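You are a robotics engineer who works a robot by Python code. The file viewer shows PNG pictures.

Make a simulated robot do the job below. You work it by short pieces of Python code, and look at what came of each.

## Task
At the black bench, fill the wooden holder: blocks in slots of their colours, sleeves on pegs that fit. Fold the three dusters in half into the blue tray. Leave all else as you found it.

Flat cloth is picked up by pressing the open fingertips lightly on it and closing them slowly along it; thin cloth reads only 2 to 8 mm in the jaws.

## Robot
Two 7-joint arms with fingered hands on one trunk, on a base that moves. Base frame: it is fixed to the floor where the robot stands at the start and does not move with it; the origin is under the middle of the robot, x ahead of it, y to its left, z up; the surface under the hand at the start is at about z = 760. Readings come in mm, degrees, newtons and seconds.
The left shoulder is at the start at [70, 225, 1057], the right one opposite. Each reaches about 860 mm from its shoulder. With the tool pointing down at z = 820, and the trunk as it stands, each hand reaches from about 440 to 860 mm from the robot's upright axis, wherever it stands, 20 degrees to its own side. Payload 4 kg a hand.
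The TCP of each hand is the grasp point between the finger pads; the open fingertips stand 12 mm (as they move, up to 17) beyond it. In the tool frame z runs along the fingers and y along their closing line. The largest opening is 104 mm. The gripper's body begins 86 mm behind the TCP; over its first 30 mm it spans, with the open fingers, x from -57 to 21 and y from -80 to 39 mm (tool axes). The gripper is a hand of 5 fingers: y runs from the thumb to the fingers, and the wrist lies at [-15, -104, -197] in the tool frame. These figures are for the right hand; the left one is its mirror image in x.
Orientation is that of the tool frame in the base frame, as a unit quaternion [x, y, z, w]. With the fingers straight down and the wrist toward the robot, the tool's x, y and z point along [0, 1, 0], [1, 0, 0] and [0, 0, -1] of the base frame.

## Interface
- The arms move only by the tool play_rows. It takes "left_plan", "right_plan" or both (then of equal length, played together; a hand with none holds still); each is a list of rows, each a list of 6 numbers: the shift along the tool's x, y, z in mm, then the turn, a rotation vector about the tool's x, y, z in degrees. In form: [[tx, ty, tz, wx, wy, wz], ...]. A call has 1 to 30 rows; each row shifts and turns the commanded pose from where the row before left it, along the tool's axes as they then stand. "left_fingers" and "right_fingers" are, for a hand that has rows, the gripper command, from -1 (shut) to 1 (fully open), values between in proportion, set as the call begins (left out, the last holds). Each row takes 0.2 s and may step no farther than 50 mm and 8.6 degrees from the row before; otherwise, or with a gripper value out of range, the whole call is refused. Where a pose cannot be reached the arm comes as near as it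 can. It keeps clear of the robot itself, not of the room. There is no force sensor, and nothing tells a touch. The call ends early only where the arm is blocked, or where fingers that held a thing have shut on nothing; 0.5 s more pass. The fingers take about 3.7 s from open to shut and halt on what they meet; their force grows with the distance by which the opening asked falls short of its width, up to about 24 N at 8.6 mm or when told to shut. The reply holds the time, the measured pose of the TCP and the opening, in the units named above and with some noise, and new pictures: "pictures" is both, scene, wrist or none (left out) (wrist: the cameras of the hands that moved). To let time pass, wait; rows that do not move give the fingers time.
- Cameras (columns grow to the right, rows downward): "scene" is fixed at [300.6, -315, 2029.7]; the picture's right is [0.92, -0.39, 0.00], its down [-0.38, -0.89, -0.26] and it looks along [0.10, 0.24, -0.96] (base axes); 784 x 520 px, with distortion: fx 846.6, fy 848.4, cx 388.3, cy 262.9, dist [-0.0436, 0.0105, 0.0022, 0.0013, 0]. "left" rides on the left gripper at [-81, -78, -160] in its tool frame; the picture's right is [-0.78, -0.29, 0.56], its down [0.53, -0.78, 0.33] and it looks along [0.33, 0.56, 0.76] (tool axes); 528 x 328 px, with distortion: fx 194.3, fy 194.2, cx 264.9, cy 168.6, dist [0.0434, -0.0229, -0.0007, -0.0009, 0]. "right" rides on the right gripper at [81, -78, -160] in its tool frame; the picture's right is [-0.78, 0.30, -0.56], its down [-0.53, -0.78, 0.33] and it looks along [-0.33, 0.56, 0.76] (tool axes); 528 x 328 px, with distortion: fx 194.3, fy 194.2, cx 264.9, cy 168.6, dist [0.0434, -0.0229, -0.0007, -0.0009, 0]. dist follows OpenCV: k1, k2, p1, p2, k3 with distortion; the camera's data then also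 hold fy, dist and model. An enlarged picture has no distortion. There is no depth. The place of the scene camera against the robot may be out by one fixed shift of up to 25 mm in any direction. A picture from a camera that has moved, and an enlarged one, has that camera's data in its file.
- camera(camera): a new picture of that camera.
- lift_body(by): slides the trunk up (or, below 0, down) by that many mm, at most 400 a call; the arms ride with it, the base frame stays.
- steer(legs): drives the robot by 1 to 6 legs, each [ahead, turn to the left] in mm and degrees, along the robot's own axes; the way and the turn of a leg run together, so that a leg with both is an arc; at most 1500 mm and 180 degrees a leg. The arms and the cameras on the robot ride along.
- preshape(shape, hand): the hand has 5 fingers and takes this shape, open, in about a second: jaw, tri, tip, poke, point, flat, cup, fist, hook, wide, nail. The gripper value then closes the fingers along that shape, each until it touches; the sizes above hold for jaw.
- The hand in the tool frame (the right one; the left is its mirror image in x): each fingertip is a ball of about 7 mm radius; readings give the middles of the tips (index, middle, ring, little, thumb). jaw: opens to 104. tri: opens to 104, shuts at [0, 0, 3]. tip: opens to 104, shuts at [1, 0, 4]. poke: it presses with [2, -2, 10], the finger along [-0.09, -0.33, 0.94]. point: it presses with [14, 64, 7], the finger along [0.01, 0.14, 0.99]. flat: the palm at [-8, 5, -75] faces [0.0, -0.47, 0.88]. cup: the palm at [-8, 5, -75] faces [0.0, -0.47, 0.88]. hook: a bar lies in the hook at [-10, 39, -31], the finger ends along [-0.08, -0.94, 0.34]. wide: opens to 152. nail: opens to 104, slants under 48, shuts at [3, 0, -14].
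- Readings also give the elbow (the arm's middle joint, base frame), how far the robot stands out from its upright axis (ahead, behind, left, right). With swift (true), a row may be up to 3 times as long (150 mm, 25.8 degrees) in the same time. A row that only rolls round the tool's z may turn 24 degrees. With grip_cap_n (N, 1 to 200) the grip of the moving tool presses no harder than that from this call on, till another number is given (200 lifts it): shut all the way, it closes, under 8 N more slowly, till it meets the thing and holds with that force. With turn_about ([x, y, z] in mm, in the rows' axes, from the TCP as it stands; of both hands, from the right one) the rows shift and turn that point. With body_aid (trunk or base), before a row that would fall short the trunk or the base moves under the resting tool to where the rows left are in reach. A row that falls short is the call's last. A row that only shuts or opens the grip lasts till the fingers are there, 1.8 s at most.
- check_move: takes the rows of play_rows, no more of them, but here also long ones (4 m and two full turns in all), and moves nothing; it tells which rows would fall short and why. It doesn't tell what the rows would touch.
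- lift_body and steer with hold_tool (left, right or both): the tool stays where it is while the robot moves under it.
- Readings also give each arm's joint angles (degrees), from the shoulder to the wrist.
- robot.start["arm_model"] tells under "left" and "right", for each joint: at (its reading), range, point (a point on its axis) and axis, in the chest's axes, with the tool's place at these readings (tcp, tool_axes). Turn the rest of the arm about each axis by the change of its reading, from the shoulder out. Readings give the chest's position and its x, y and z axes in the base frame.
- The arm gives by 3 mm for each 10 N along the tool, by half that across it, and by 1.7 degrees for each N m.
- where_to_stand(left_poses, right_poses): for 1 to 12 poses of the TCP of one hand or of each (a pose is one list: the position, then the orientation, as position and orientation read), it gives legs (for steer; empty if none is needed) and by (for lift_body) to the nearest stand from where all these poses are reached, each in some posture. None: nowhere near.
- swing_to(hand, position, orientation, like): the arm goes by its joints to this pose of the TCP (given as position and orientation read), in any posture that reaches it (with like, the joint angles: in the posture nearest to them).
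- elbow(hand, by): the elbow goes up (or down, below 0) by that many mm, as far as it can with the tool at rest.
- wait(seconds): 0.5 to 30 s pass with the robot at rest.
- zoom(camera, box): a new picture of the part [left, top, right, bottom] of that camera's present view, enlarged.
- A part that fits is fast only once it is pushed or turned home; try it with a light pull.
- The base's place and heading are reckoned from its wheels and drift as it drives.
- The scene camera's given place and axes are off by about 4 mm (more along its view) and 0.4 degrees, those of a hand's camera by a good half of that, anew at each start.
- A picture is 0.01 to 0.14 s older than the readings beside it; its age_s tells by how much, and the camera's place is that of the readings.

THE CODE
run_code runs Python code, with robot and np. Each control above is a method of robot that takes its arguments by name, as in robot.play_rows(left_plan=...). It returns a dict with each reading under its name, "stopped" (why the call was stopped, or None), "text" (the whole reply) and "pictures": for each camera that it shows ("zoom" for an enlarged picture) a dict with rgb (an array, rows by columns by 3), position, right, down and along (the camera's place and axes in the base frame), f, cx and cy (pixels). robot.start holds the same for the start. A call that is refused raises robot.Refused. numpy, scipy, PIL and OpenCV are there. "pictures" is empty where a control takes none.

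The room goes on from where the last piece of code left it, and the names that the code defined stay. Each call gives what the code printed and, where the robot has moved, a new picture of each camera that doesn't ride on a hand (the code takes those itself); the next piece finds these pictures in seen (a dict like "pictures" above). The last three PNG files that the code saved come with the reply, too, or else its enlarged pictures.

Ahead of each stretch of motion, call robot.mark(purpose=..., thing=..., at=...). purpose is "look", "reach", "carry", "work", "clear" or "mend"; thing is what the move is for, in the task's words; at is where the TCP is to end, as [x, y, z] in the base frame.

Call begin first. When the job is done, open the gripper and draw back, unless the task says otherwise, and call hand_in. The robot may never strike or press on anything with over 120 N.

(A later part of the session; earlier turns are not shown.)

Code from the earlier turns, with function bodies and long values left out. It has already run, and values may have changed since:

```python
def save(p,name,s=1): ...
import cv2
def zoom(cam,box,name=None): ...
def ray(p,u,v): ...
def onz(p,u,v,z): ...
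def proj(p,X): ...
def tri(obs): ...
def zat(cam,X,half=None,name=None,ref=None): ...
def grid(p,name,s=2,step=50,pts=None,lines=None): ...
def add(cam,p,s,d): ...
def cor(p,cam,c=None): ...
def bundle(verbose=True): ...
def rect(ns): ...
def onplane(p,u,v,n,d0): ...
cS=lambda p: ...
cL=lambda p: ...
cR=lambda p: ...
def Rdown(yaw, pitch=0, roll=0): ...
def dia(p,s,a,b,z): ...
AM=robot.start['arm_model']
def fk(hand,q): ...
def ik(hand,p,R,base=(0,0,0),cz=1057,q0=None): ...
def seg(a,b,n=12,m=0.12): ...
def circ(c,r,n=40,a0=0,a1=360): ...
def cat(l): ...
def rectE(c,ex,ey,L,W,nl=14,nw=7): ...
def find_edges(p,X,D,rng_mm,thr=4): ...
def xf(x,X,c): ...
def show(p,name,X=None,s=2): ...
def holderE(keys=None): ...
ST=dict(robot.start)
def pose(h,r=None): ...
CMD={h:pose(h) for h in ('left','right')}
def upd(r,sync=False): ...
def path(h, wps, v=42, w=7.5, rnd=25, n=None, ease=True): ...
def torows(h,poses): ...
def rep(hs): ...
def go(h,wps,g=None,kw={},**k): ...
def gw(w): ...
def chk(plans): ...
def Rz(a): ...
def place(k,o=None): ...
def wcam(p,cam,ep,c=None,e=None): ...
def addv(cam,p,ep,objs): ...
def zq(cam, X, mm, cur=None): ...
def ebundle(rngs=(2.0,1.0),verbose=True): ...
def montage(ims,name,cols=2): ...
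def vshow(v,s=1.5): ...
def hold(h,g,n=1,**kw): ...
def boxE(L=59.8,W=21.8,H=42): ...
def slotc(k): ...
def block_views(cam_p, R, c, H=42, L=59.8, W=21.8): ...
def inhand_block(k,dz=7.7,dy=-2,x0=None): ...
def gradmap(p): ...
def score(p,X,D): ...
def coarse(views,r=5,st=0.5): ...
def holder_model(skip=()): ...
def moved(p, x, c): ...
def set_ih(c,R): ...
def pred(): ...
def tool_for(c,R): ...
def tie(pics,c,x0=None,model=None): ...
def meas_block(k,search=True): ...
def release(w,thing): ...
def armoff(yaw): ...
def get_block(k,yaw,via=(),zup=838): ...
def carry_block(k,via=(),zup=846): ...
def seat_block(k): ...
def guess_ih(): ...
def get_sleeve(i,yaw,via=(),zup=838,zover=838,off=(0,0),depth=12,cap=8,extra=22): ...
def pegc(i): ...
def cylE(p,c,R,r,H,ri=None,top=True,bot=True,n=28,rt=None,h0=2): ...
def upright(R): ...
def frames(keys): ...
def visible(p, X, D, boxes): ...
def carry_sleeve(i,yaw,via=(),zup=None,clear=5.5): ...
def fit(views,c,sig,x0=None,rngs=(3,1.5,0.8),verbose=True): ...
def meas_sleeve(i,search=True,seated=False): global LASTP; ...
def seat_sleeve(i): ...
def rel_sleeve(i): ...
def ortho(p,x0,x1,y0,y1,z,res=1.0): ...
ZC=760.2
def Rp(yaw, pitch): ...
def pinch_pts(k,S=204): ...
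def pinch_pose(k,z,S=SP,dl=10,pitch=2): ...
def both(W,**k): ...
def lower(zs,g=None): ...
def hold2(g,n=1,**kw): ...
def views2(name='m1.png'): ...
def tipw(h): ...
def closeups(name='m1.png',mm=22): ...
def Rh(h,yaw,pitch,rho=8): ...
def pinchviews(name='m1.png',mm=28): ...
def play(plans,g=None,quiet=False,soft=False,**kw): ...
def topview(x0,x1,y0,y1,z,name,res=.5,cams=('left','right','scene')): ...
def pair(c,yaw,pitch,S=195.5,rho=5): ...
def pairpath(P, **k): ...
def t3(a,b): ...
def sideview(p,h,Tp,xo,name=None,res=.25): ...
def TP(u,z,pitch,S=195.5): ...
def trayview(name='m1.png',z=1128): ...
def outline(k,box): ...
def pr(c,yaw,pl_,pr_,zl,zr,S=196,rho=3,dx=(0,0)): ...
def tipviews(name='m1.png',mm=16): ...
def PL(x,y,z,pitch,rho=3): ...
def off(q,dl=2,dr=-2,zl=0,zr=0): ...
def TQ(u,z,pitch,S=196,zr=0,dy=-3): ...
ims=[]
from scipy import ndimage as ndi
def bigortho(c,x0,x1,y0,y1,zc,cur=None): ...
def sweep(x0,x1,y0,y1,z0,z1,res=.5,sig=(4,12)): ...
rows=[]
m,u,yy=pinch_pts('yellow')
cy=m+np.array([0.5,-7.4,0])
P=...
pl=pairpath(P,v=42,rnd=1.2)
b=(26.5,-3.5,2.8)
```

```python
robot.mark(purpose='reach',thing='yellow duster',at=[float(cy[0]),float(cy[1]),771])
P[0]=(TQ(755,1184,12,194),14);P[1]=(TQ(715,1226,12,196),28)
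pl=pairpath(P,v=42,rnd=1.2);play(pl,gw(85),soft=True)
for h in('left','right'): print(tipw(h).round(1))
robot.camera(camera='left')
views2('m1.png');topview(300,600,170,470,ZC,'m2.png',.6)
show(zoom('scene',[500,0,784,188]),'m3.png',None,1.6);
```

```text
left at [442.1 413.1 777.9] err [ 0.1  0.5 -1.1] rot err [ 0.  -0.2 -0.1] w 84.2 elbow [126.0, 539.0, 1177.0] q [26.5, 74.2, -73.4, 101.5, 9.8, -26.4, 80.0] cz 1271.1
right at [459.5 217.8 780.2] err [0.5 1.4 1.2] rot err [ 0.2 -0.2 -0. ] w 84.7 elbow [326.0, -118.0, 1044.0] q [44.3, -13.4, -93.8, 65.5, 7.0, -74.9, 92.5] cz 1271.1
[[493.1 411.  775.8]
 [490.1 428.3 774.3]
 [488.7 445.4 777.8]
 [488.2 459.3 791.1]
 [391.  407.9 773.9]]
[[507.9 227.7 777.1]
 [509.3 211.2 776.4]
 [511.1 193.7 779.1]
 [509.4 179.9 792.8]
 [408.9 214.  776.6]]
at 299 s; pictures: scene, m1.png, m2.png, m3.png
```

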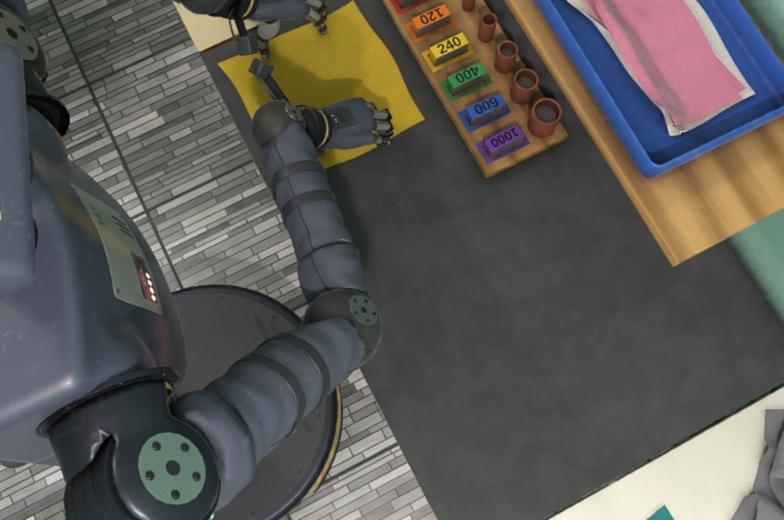

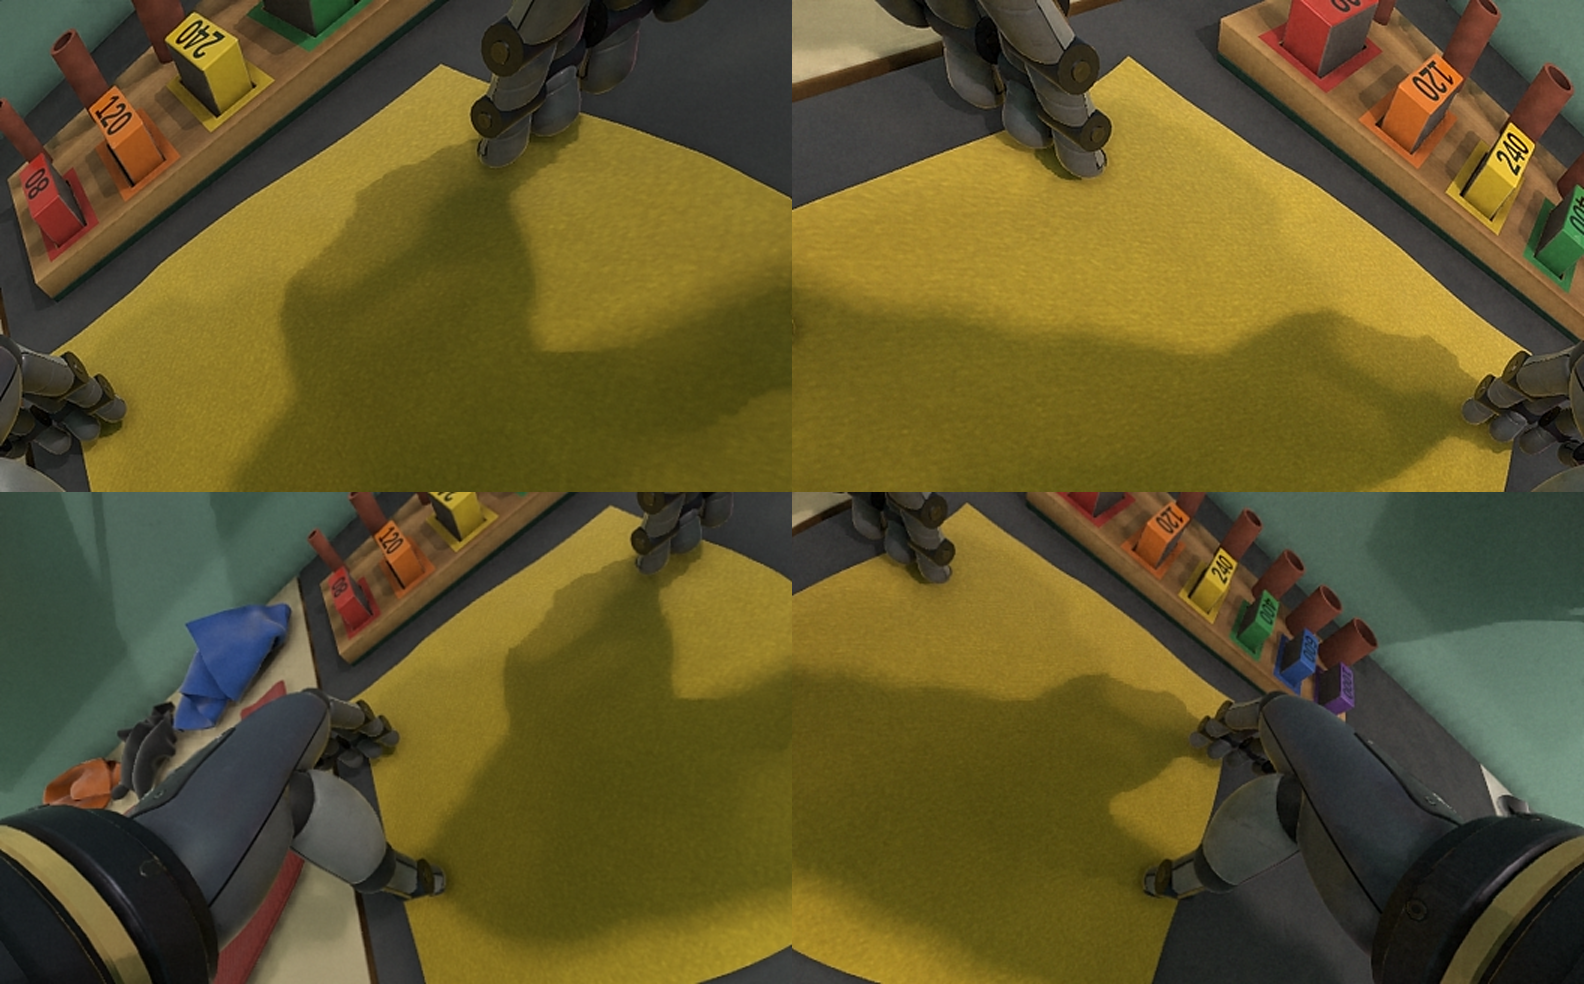

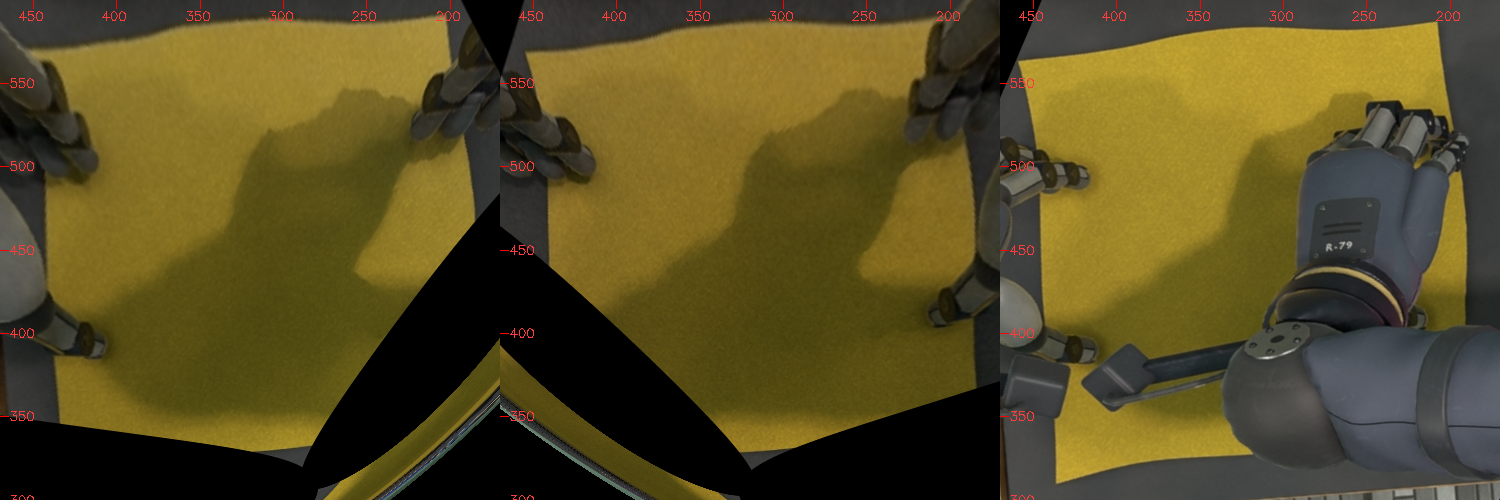

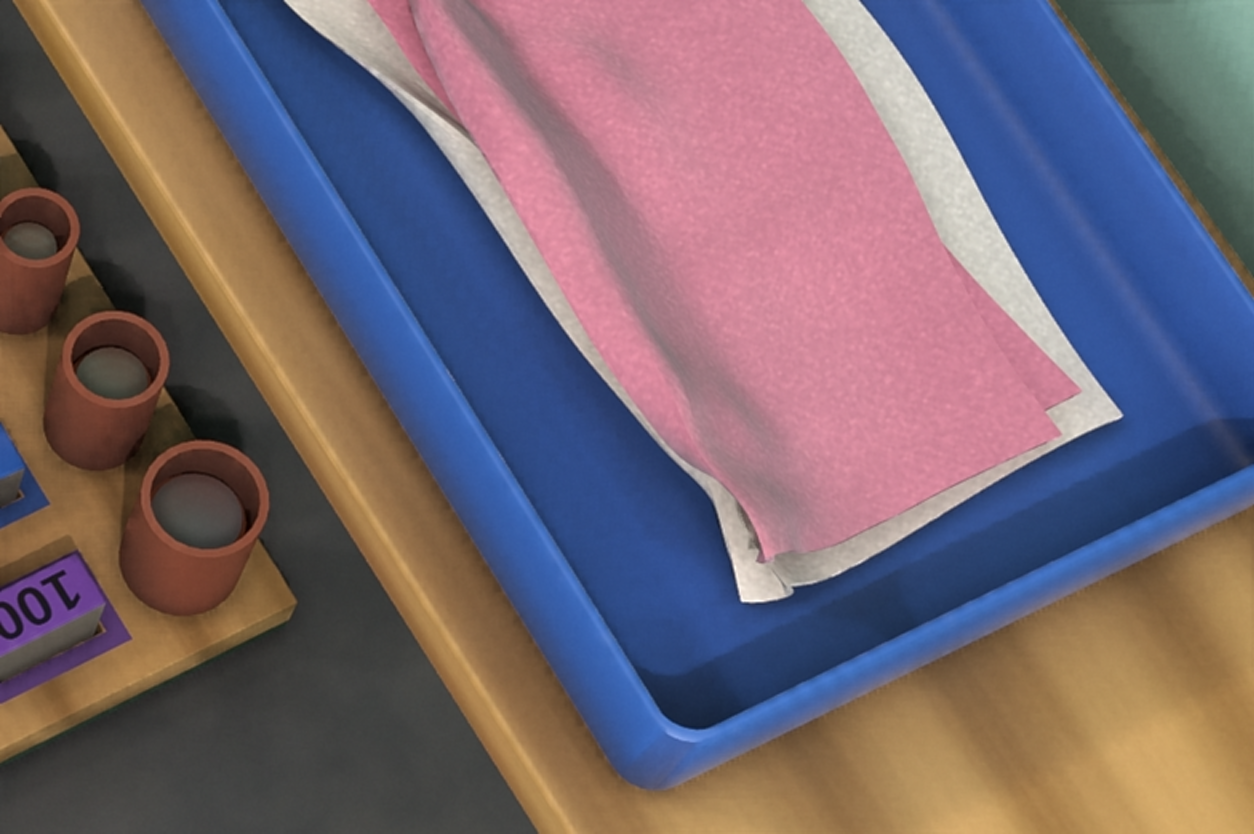

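```python
def PY(zl,zr,pl_=.9,pr_=1.1,dx=1.5):
    a=pair([cy[0]+dx,cy[1],zl],yy,pl_,197,2.8)['left'];b=pair([cy[0]+dx,cy[1]-1,zr],yy,pr_,197,2.8)['right'];return {'left':a,'right':b}
seq=[PY(zl,zr,dx=d) for zl,zr,d in((777,776,.7),(774.5,772.5,1.5),(772.8,770.6,1.5),(772.1,769.8,1.5))]
play({h:[s[h] for s in seq] for h in('left','right')},soft=True)
for h in('left','right'): print(tipw(h).round(1))
```

```text
left at [444.3 412.8 772.1] err [0.8 0.2 0. ] rot err [ 0.1 -0.4 -0.1] w 84.2 elbow [128.0, 537.0, 1171.0] q [26.2, 73.1, -73.2, 100.1, 9.2, -25.9, 80.1] cz 1271.2
right at [460.8 216.4 772.6] err [0.3 1.  2.8] rot err [ 0.2 -0.1 -0. ] w 84.5 elbow [323.0, -118.0, 1042.0] q [43.8, -13.6, -94.0, 63.9, 6.6, -73.5, 92.6] cz 1271.2
[[495.3 410.6 770. ]
 [492.3 428.  768.5]
 [491.  445.  772.1]
 [490.4 459.  785.4]
 [393.2 407.7 768. ]]
[[509.2 226.3 769.4]
 [510.6 209.8 768.7]
 [512.4 192.3 771.5]
 [510.7 178.5 785.2]
 [410.2 212.6 769.1]]
at 300 s; pictures: scene
```

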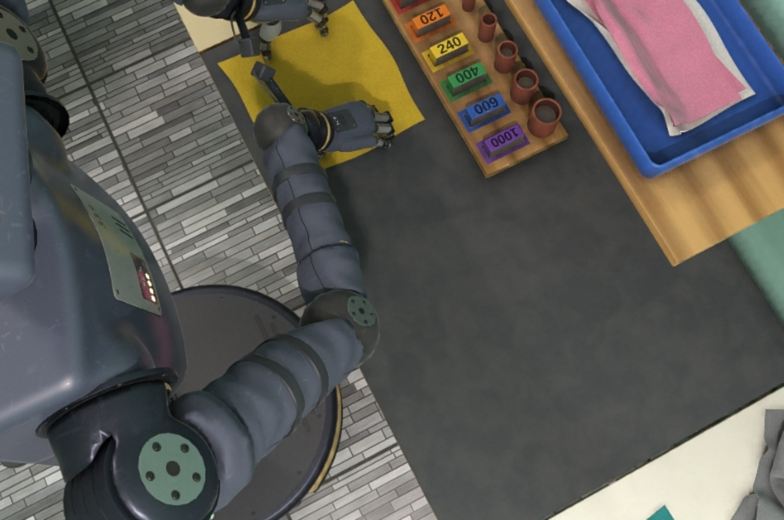

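```python
robot.mark(purpose='work',thing='yellow duster',at=[float(cy[0]),float(cy[1]),772])
s=PY(771.7,769.9,1.1,1.1)
play({h:[s[h]]*2 for h in('left','right')},-1,soft=True,grip_cap_n=20)
for h in('left','right'): print(tipw(h).round(1))
for _ in range(3): robot.camera(camera='left')
r=robot.check_move(left_plan=[[0,0,0,0,0,0]],right_plan=[[0,0,0,0,0,0]]);print(r['text'][:500])
pinchviews('m1.png',45);topview(300,600,170,470,ZC,'m2.png',.6)
```

```text
left at [443.7 412.8 772.4] err [0.2 0.2 0.7] rot err [ 0.2 -0.1 -0.1] w 69.9 elbow [128.0, 537.0, 1172.0] q [26.3, 73.2, -73.3, 100.2, 9.5, -26.0, 80.0] cz 1271.1
right at [460.4 216.4 772.5] err [-0.1  1.   2.6] rot err [ 0.2 -0.1 -0. ] w 68.0 elbow [323.0, -118.0, 1042.0] q [43.8, -13.6, -94.0, 63.9, 6.5, -73.5, 92.7] cz 1271.1
[[486.4 409.8 769.7]
 [485.9 427.  768.3]
 [482.6 444.4 771.8]
 [479.  458.7 782.7]
 [402.2 409.2 768.2]]
[[497.2 226.  769.2]
 [504.2 209.9 769. ]
 [501.1 191.7 771.4]
 [498.5 177.1 780.9]
 [416.5 213.1 769. ]]
every row is in reach
left fingertips at the last pose, as now bent (base frame): [[483.0, 410.0, 768.0], [484.0, 427.0, 768.0], [480.0, 444.0, 771.0], [476.0, 459.0, 782.0], [403.0, 409.0, 767.0]]
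right fingertips at the last pose, as now bent (base frame): [[495.0, 225.0, 769.0], [503.0, 209.0, 768.0], [498.0, 191.0, 771.0], [499.0, 178.0, 780.0], [419.0, 213.0, 768.0]]
at 303 s; pictures: scene, m1.png, m2.png
```

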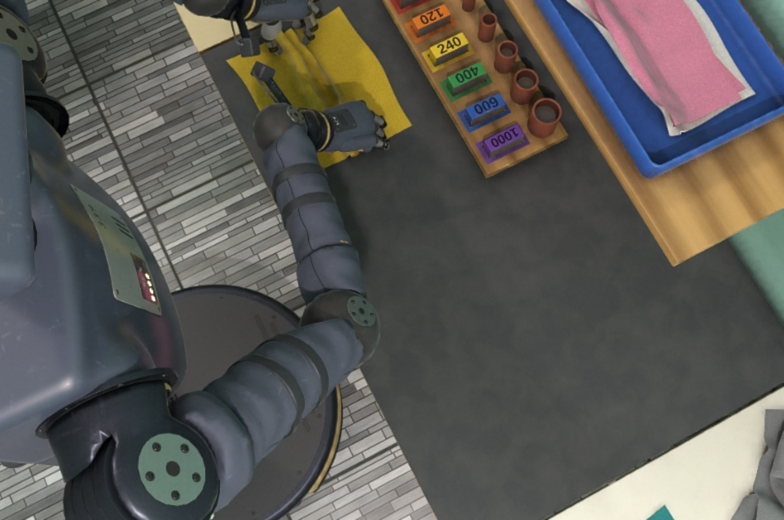

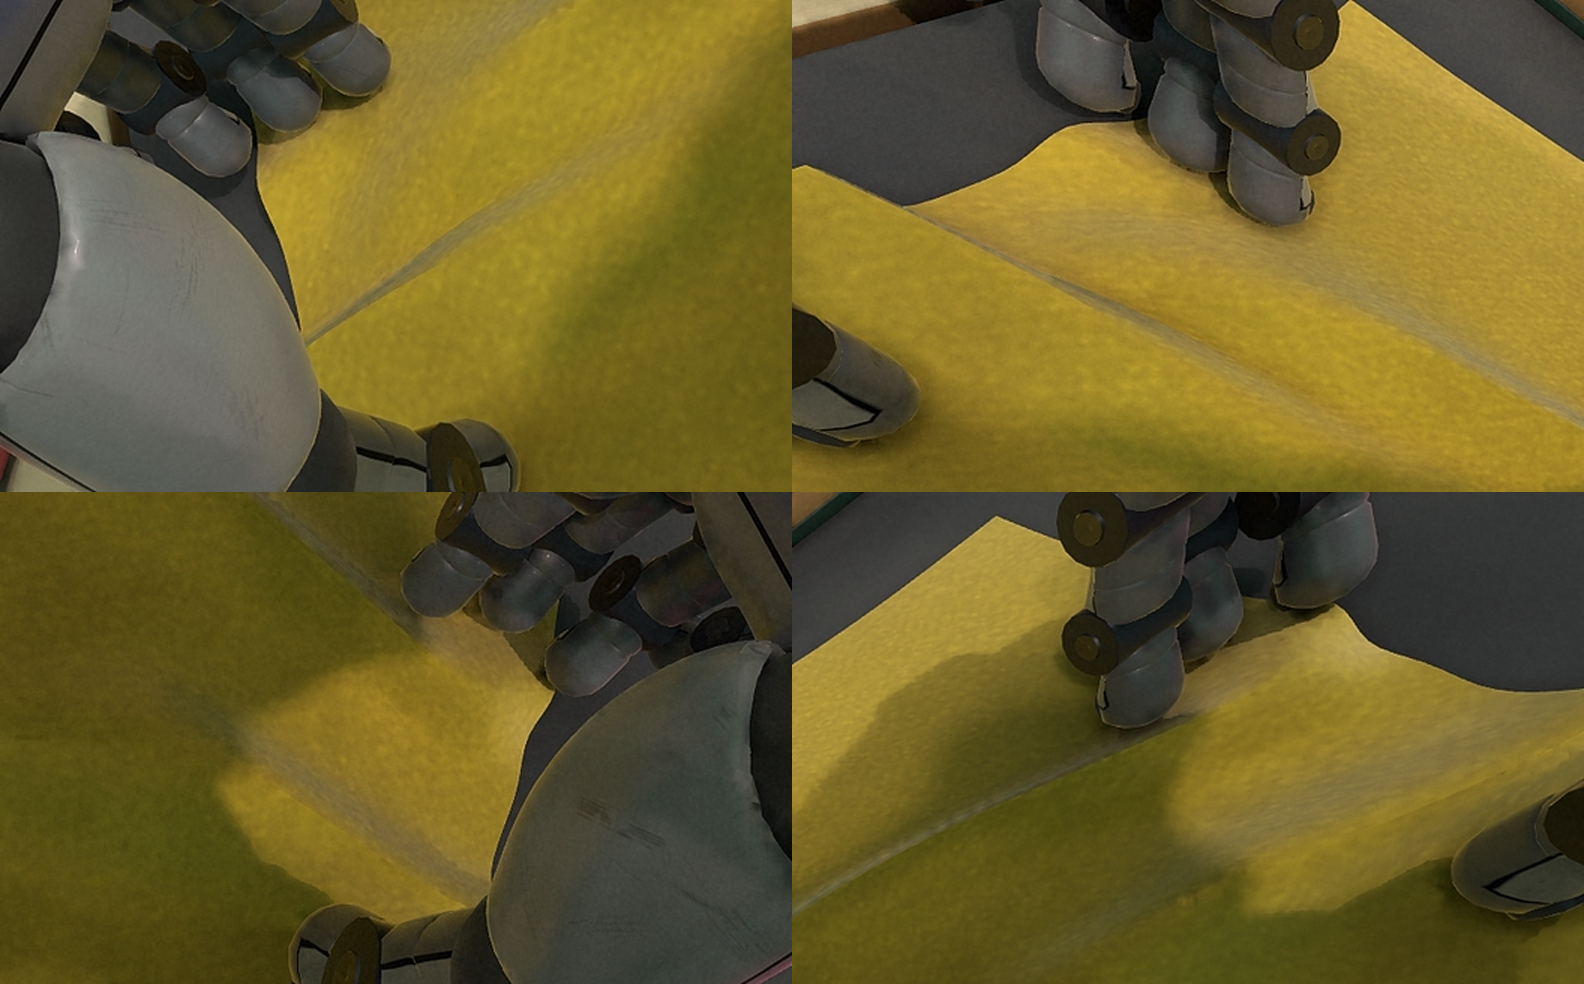

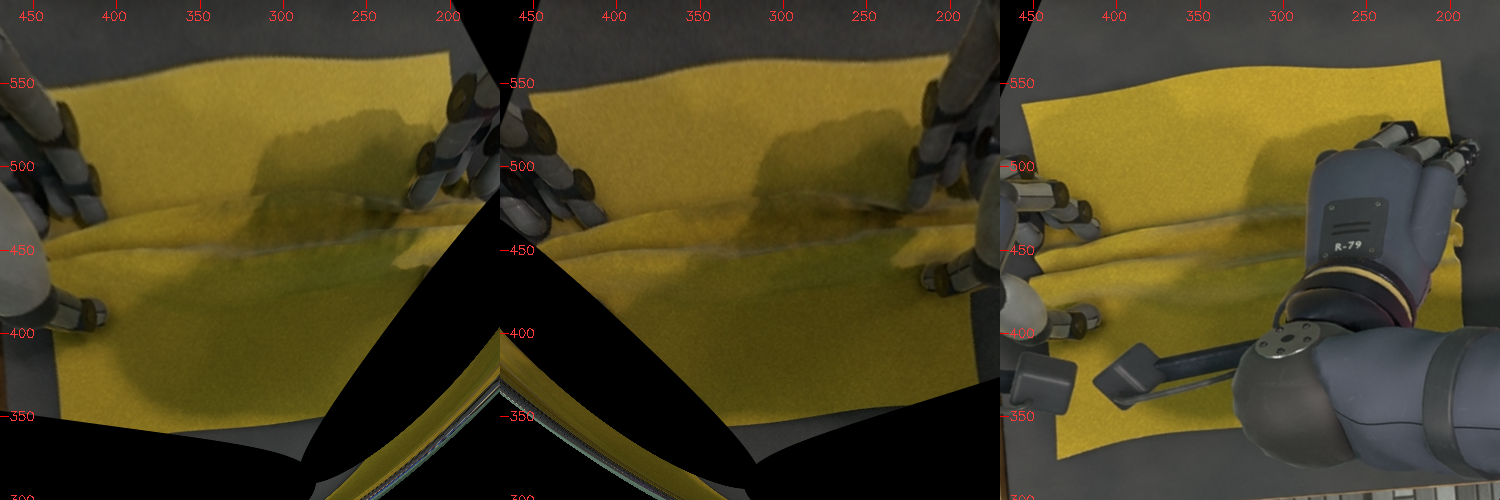

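```python
def tips():
    r=robot.check_move(left_plan=[[0,0,0,0,0,0]],right_plan=[[0,0,0,0,0,0]]);print(r['text'][22:500])
tips();pinchviews('m1.png',40);topview(300,600,170,470,ZC,'m2.png',.6);tips()
```

```text
left fingertips at the last pose, as now bent (base frame): [[446.0, 408.0, 767.0], [449.0, 425.0, 769.0], [440.0, 441.0, 770.0], [441.0, 457.0, 781.0], [433.0, 413.0, 768.0]]
right fingertips at the last pose, as now bent (base frame): [[460.0, 222.0, 769.0], [464.0, 206.0, 769.0], [463.0, 189.0, 770.0], [505.0, 176.0, 782.0], [449.0, 215.0, 770.0]]
left fingertips at the last pose, as now bent (base frame): [[446.0, 408.0, 767.0], [449.0, 425.0, 769.0], [440.0, 441.0, 770.0], [441.0, 457.0, 781.0], [433.0, 413.0, 768.0]]
right fingertips at the last pose, as now bent (base frame): [[460.0, 222.0, 769.0], [464.0, 206.0, 769.0], [463.0, 189.0, 770.0], [505.0, 176.0, 782.0], [449.0, 215.0, 770.0]]
at 305 s; pictures: scene, m1.png, m2.png
```

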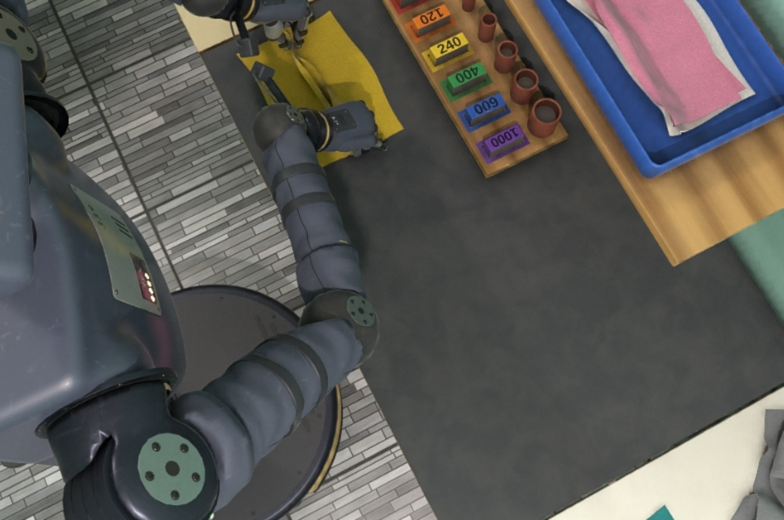

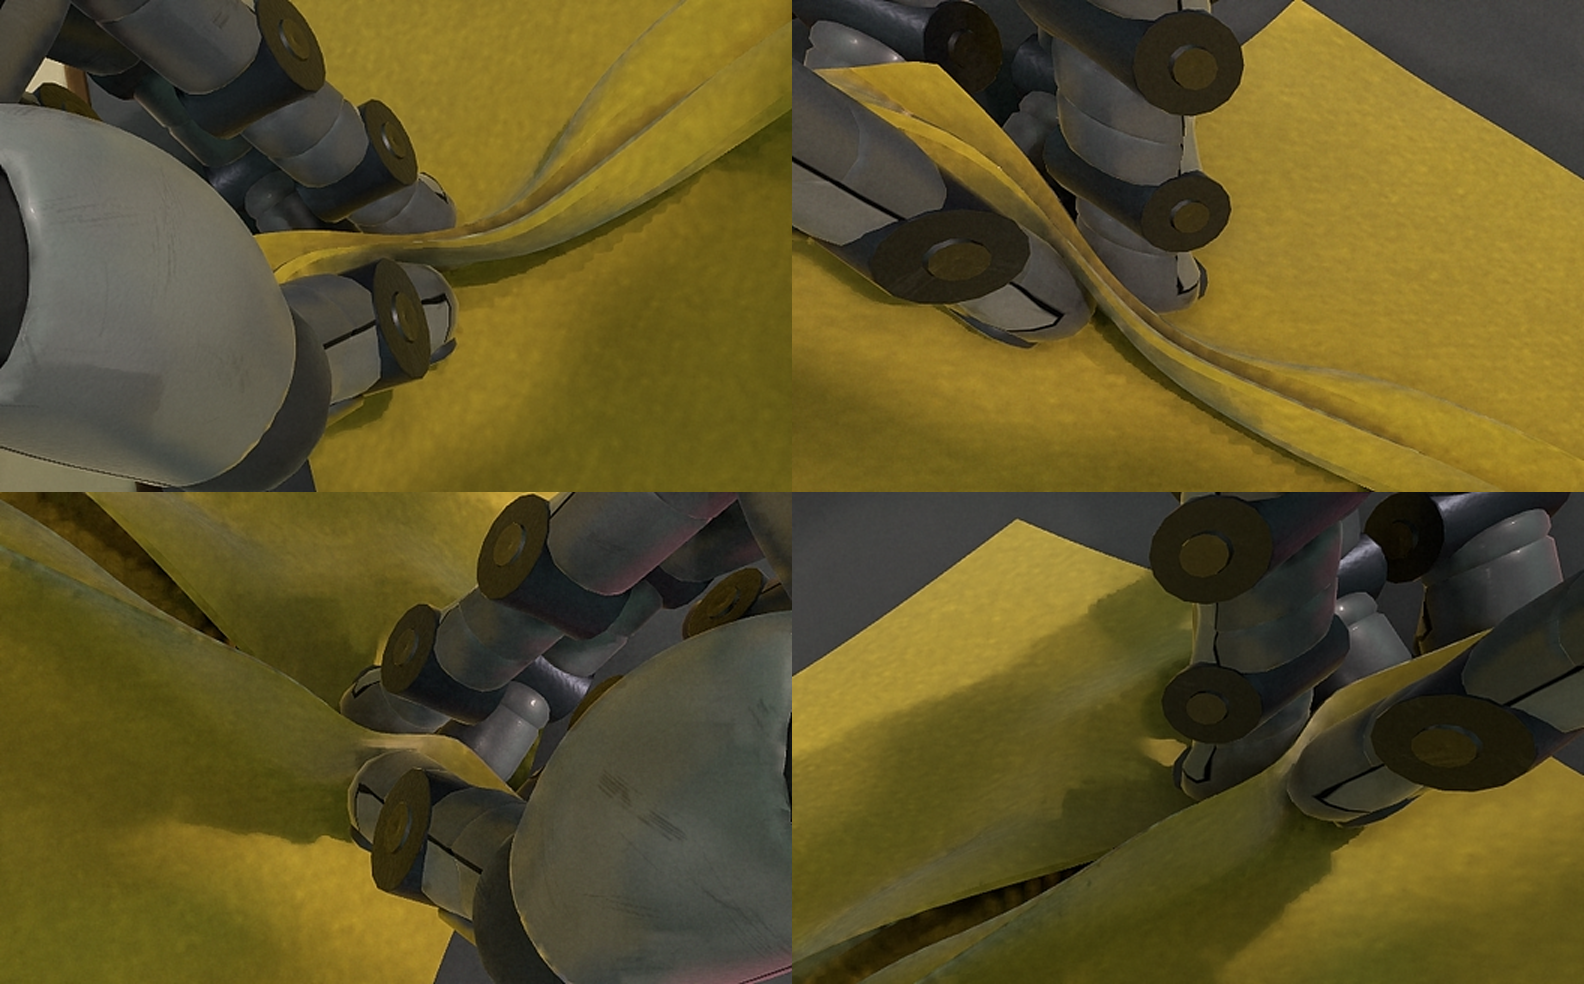

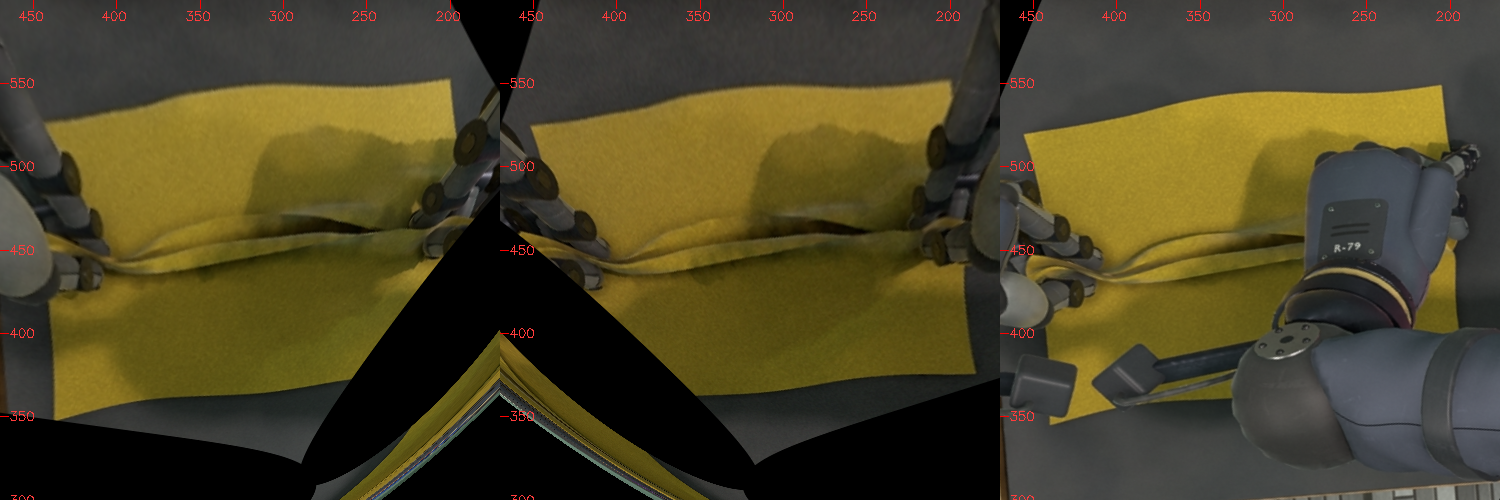

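```python
robot.mark(purpose='carry',thing='yellow duster',at=[452,314,900])
seq=[pair([cy[0]+1.5,cy[1],772+d],yy,1.1+d*.015,197,2.8+d*.012) for d in(2,6,13,23,35)]
play({h:[s[h] for s in seq] for h in('left','right')},soft=True)
robot.camera(camera='left');tips()
views2('m2.png');pinchviews('m1.png',40);topview(300,600,170,470,ZC,'m3.png',.6)
```

```text
left at [443.6 413.3 806.7] err [ 0.1  0.7 -0.3] rot err [ 0.2 -0.   0. ] w 0.0 elbow [120.0, 544.0, 1195.0] q [28.2, 77.6, -72.8, 105.8, 13.9, -27.7, 77.6] cz 1271.1
right at [461.2 217.2 808.9] err [0.7 0.8 1.9] rot err [ 0.1  0.  -0.1] w 0.0 elbow [333.0, -125.0, 1048.0] q [45.7, -12.1, -91.5, 70.8, 7.5, -78.9, 91.1] cz 1271.1
left fingertips at the last pose, as now bent (base frame): [[446.0, 407.0, 803.0], [449.0, 424.0, 804.0], [440.0, 441.0, 805.0], [441.0, 457.0, 816.0], [433.0, 413.0, 803.0]]
right fingertips at the last pose, as now bent (base frame): [[461.0, 224.0, 805.0], [463.0, 207.0, 805.0], [463.0, 190.0, 807.0], [505.0, 177.0, 819.0], [450.0, 216.0, 807.0]]
at 307 s; pictures: scene, m2.png, m1.png, m3.png
```

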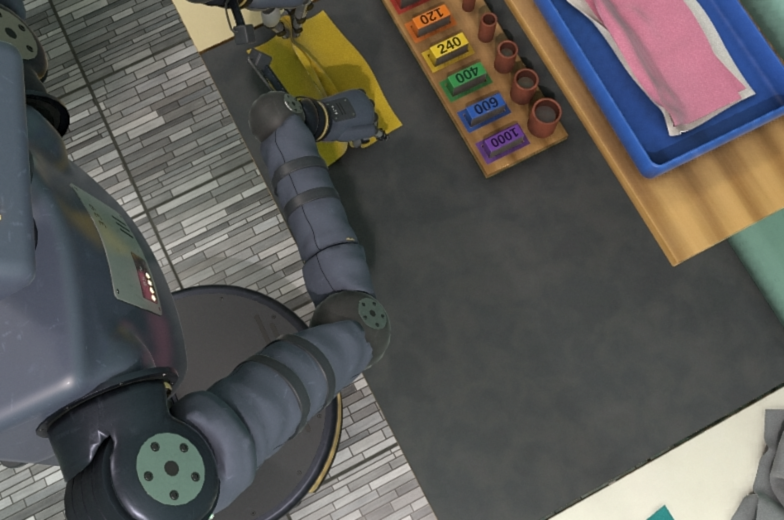

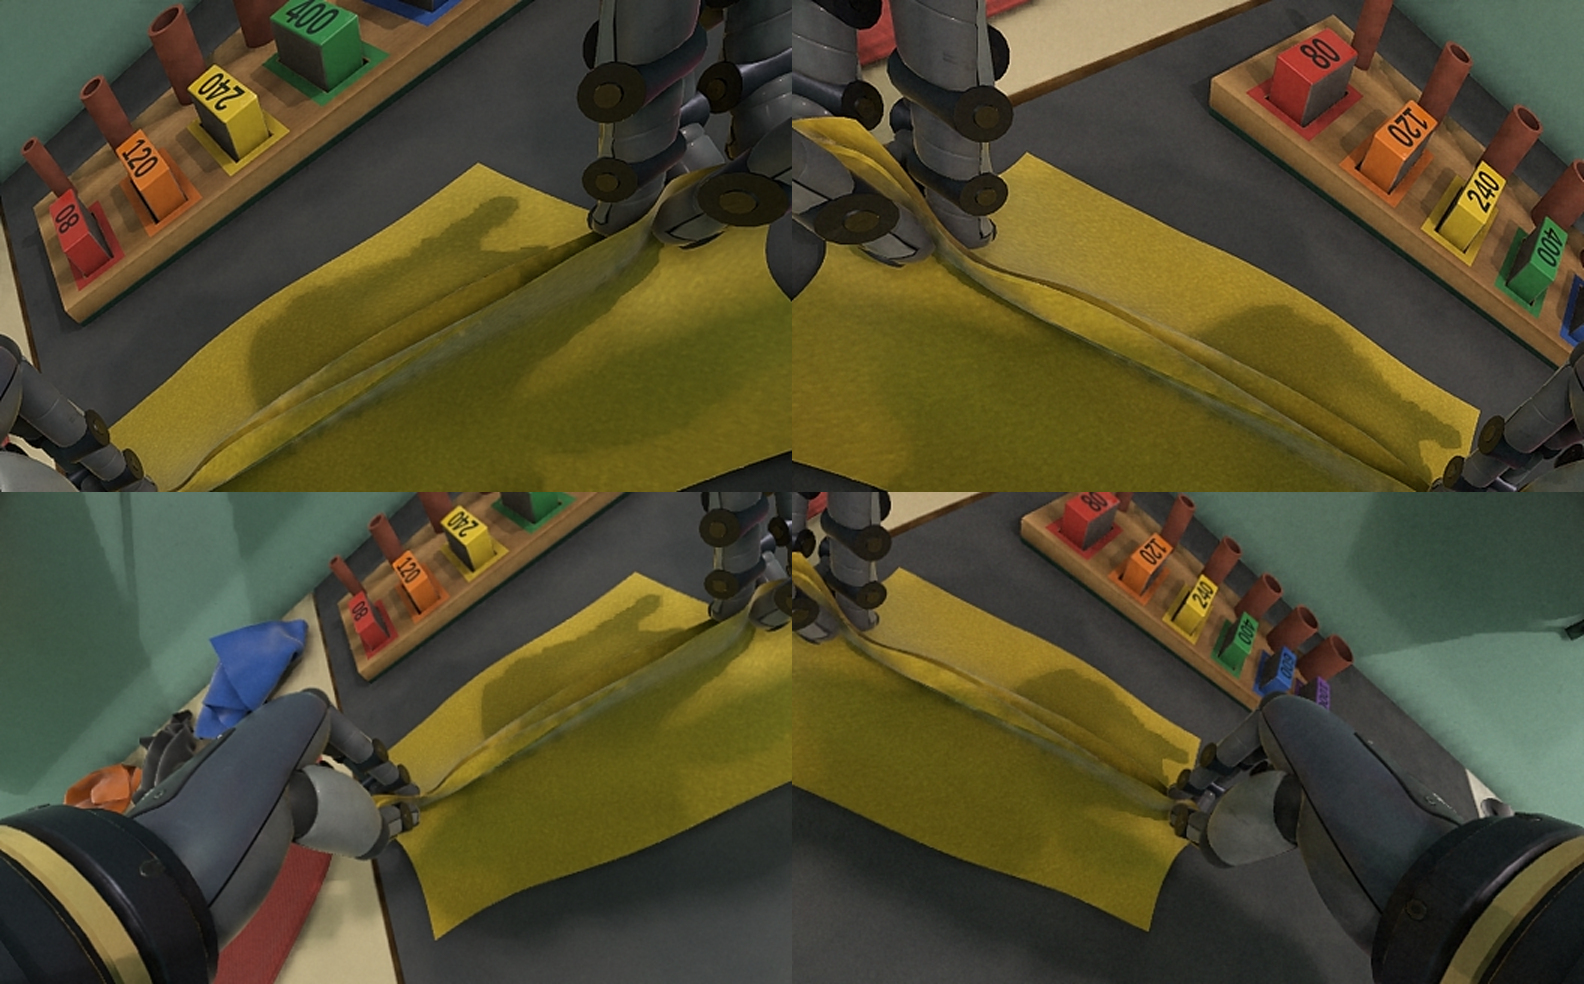

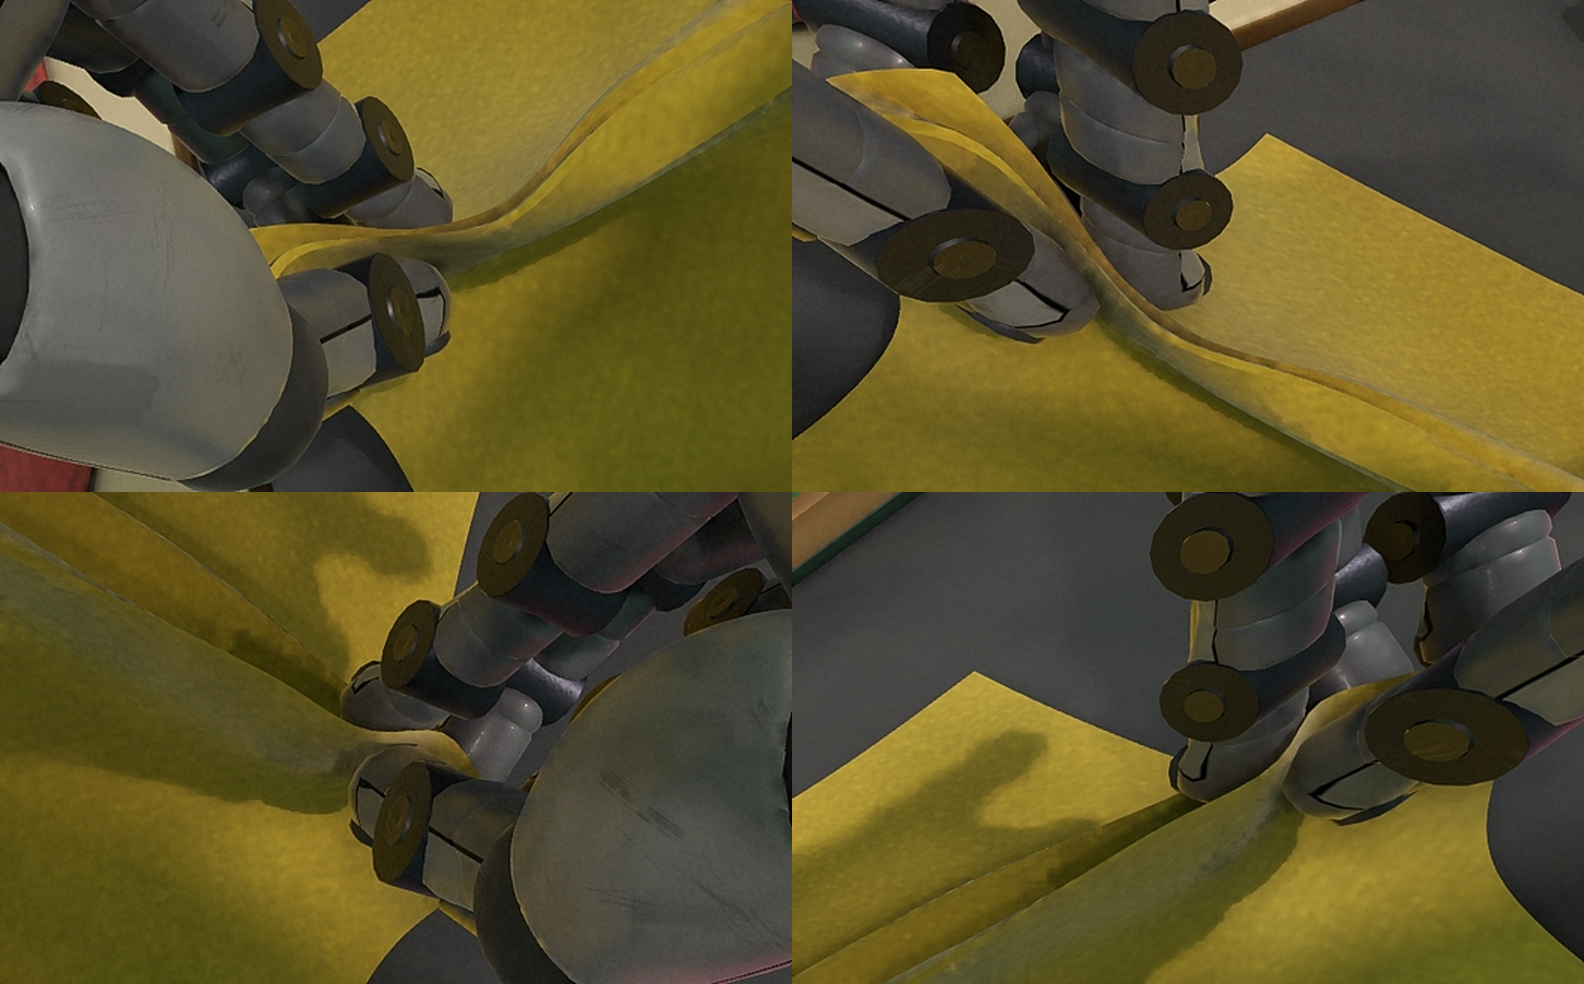

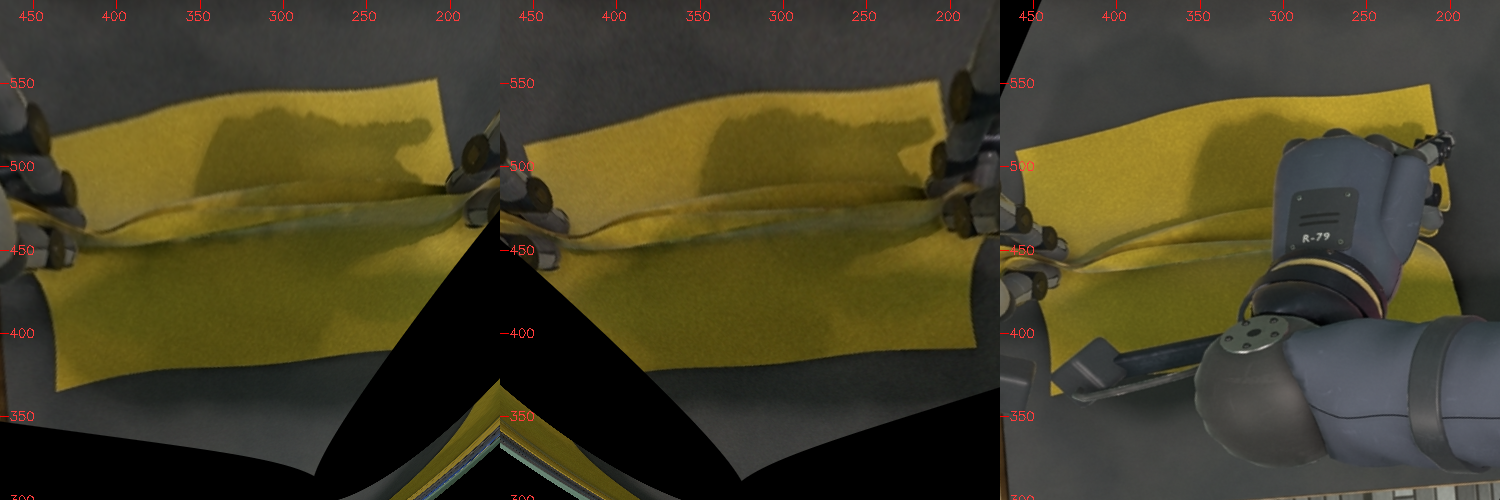

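```python
robot.mark(purpose='mend',thing='yellow duster',at=[472,217,772])
def PRr(x,y,z,pitch,rho=3): return (np.array([x,y,z],float),Rh('right',yy,pitch,rho))
print(CMD['right'][0])
play({'right':[PRr(460.5+12*t,216.4+t,807-6*t,1.6) for t in(.08,.2,.35,.5,.65,.8,.92,1)]},gw(56),soft=True)
robot.camera(camera='left');tips()
views2('m2.png')
ims=[];X=np.array([465,215,785.])
for c,mm in(('left',50),('right',50)): ims.append(show(zq(c,X,mm),None,None,1.6))
montage([np.clip((i/255.)**.7*255,0,255).astype(np.uint8) for i in ims],'m1.png')
topview(300,600,170,470,ZC,'m3.png',.6)
```

```text
[460.5 216.4 807. ]
right at [472.9 218.  803.1] err [0.4 0.6 2.1] rot err [ 0.4  0.1 -0.1] w 55.1 elbow [336.0, -122.0, 1052.0] q [46.6, -12.6, -92.0, 67.8, 8.6, -76.4, 91.0] cz 1271.2
left fingertips at the last pose, as now bent (base frame): [[446.0, 407.0, 803.0], [450.0, 425.0, 804.0], [440.0, 441.0, 805.0], [441.0, 457.0, 816.0], [433.0, 413.0, 803.0]]
right fingertips at the last pose, as now bent (base frame): [[507.0, 227.0, 800.0], [509.0, 210.0, 799.0], [511.0, 194.0, 802.0], [510.0, 180.0, 812.0], [436.0, 215.0, 799.0]]
at 309 s; pictures: scene, m2.png, m1.png, m3.png
```

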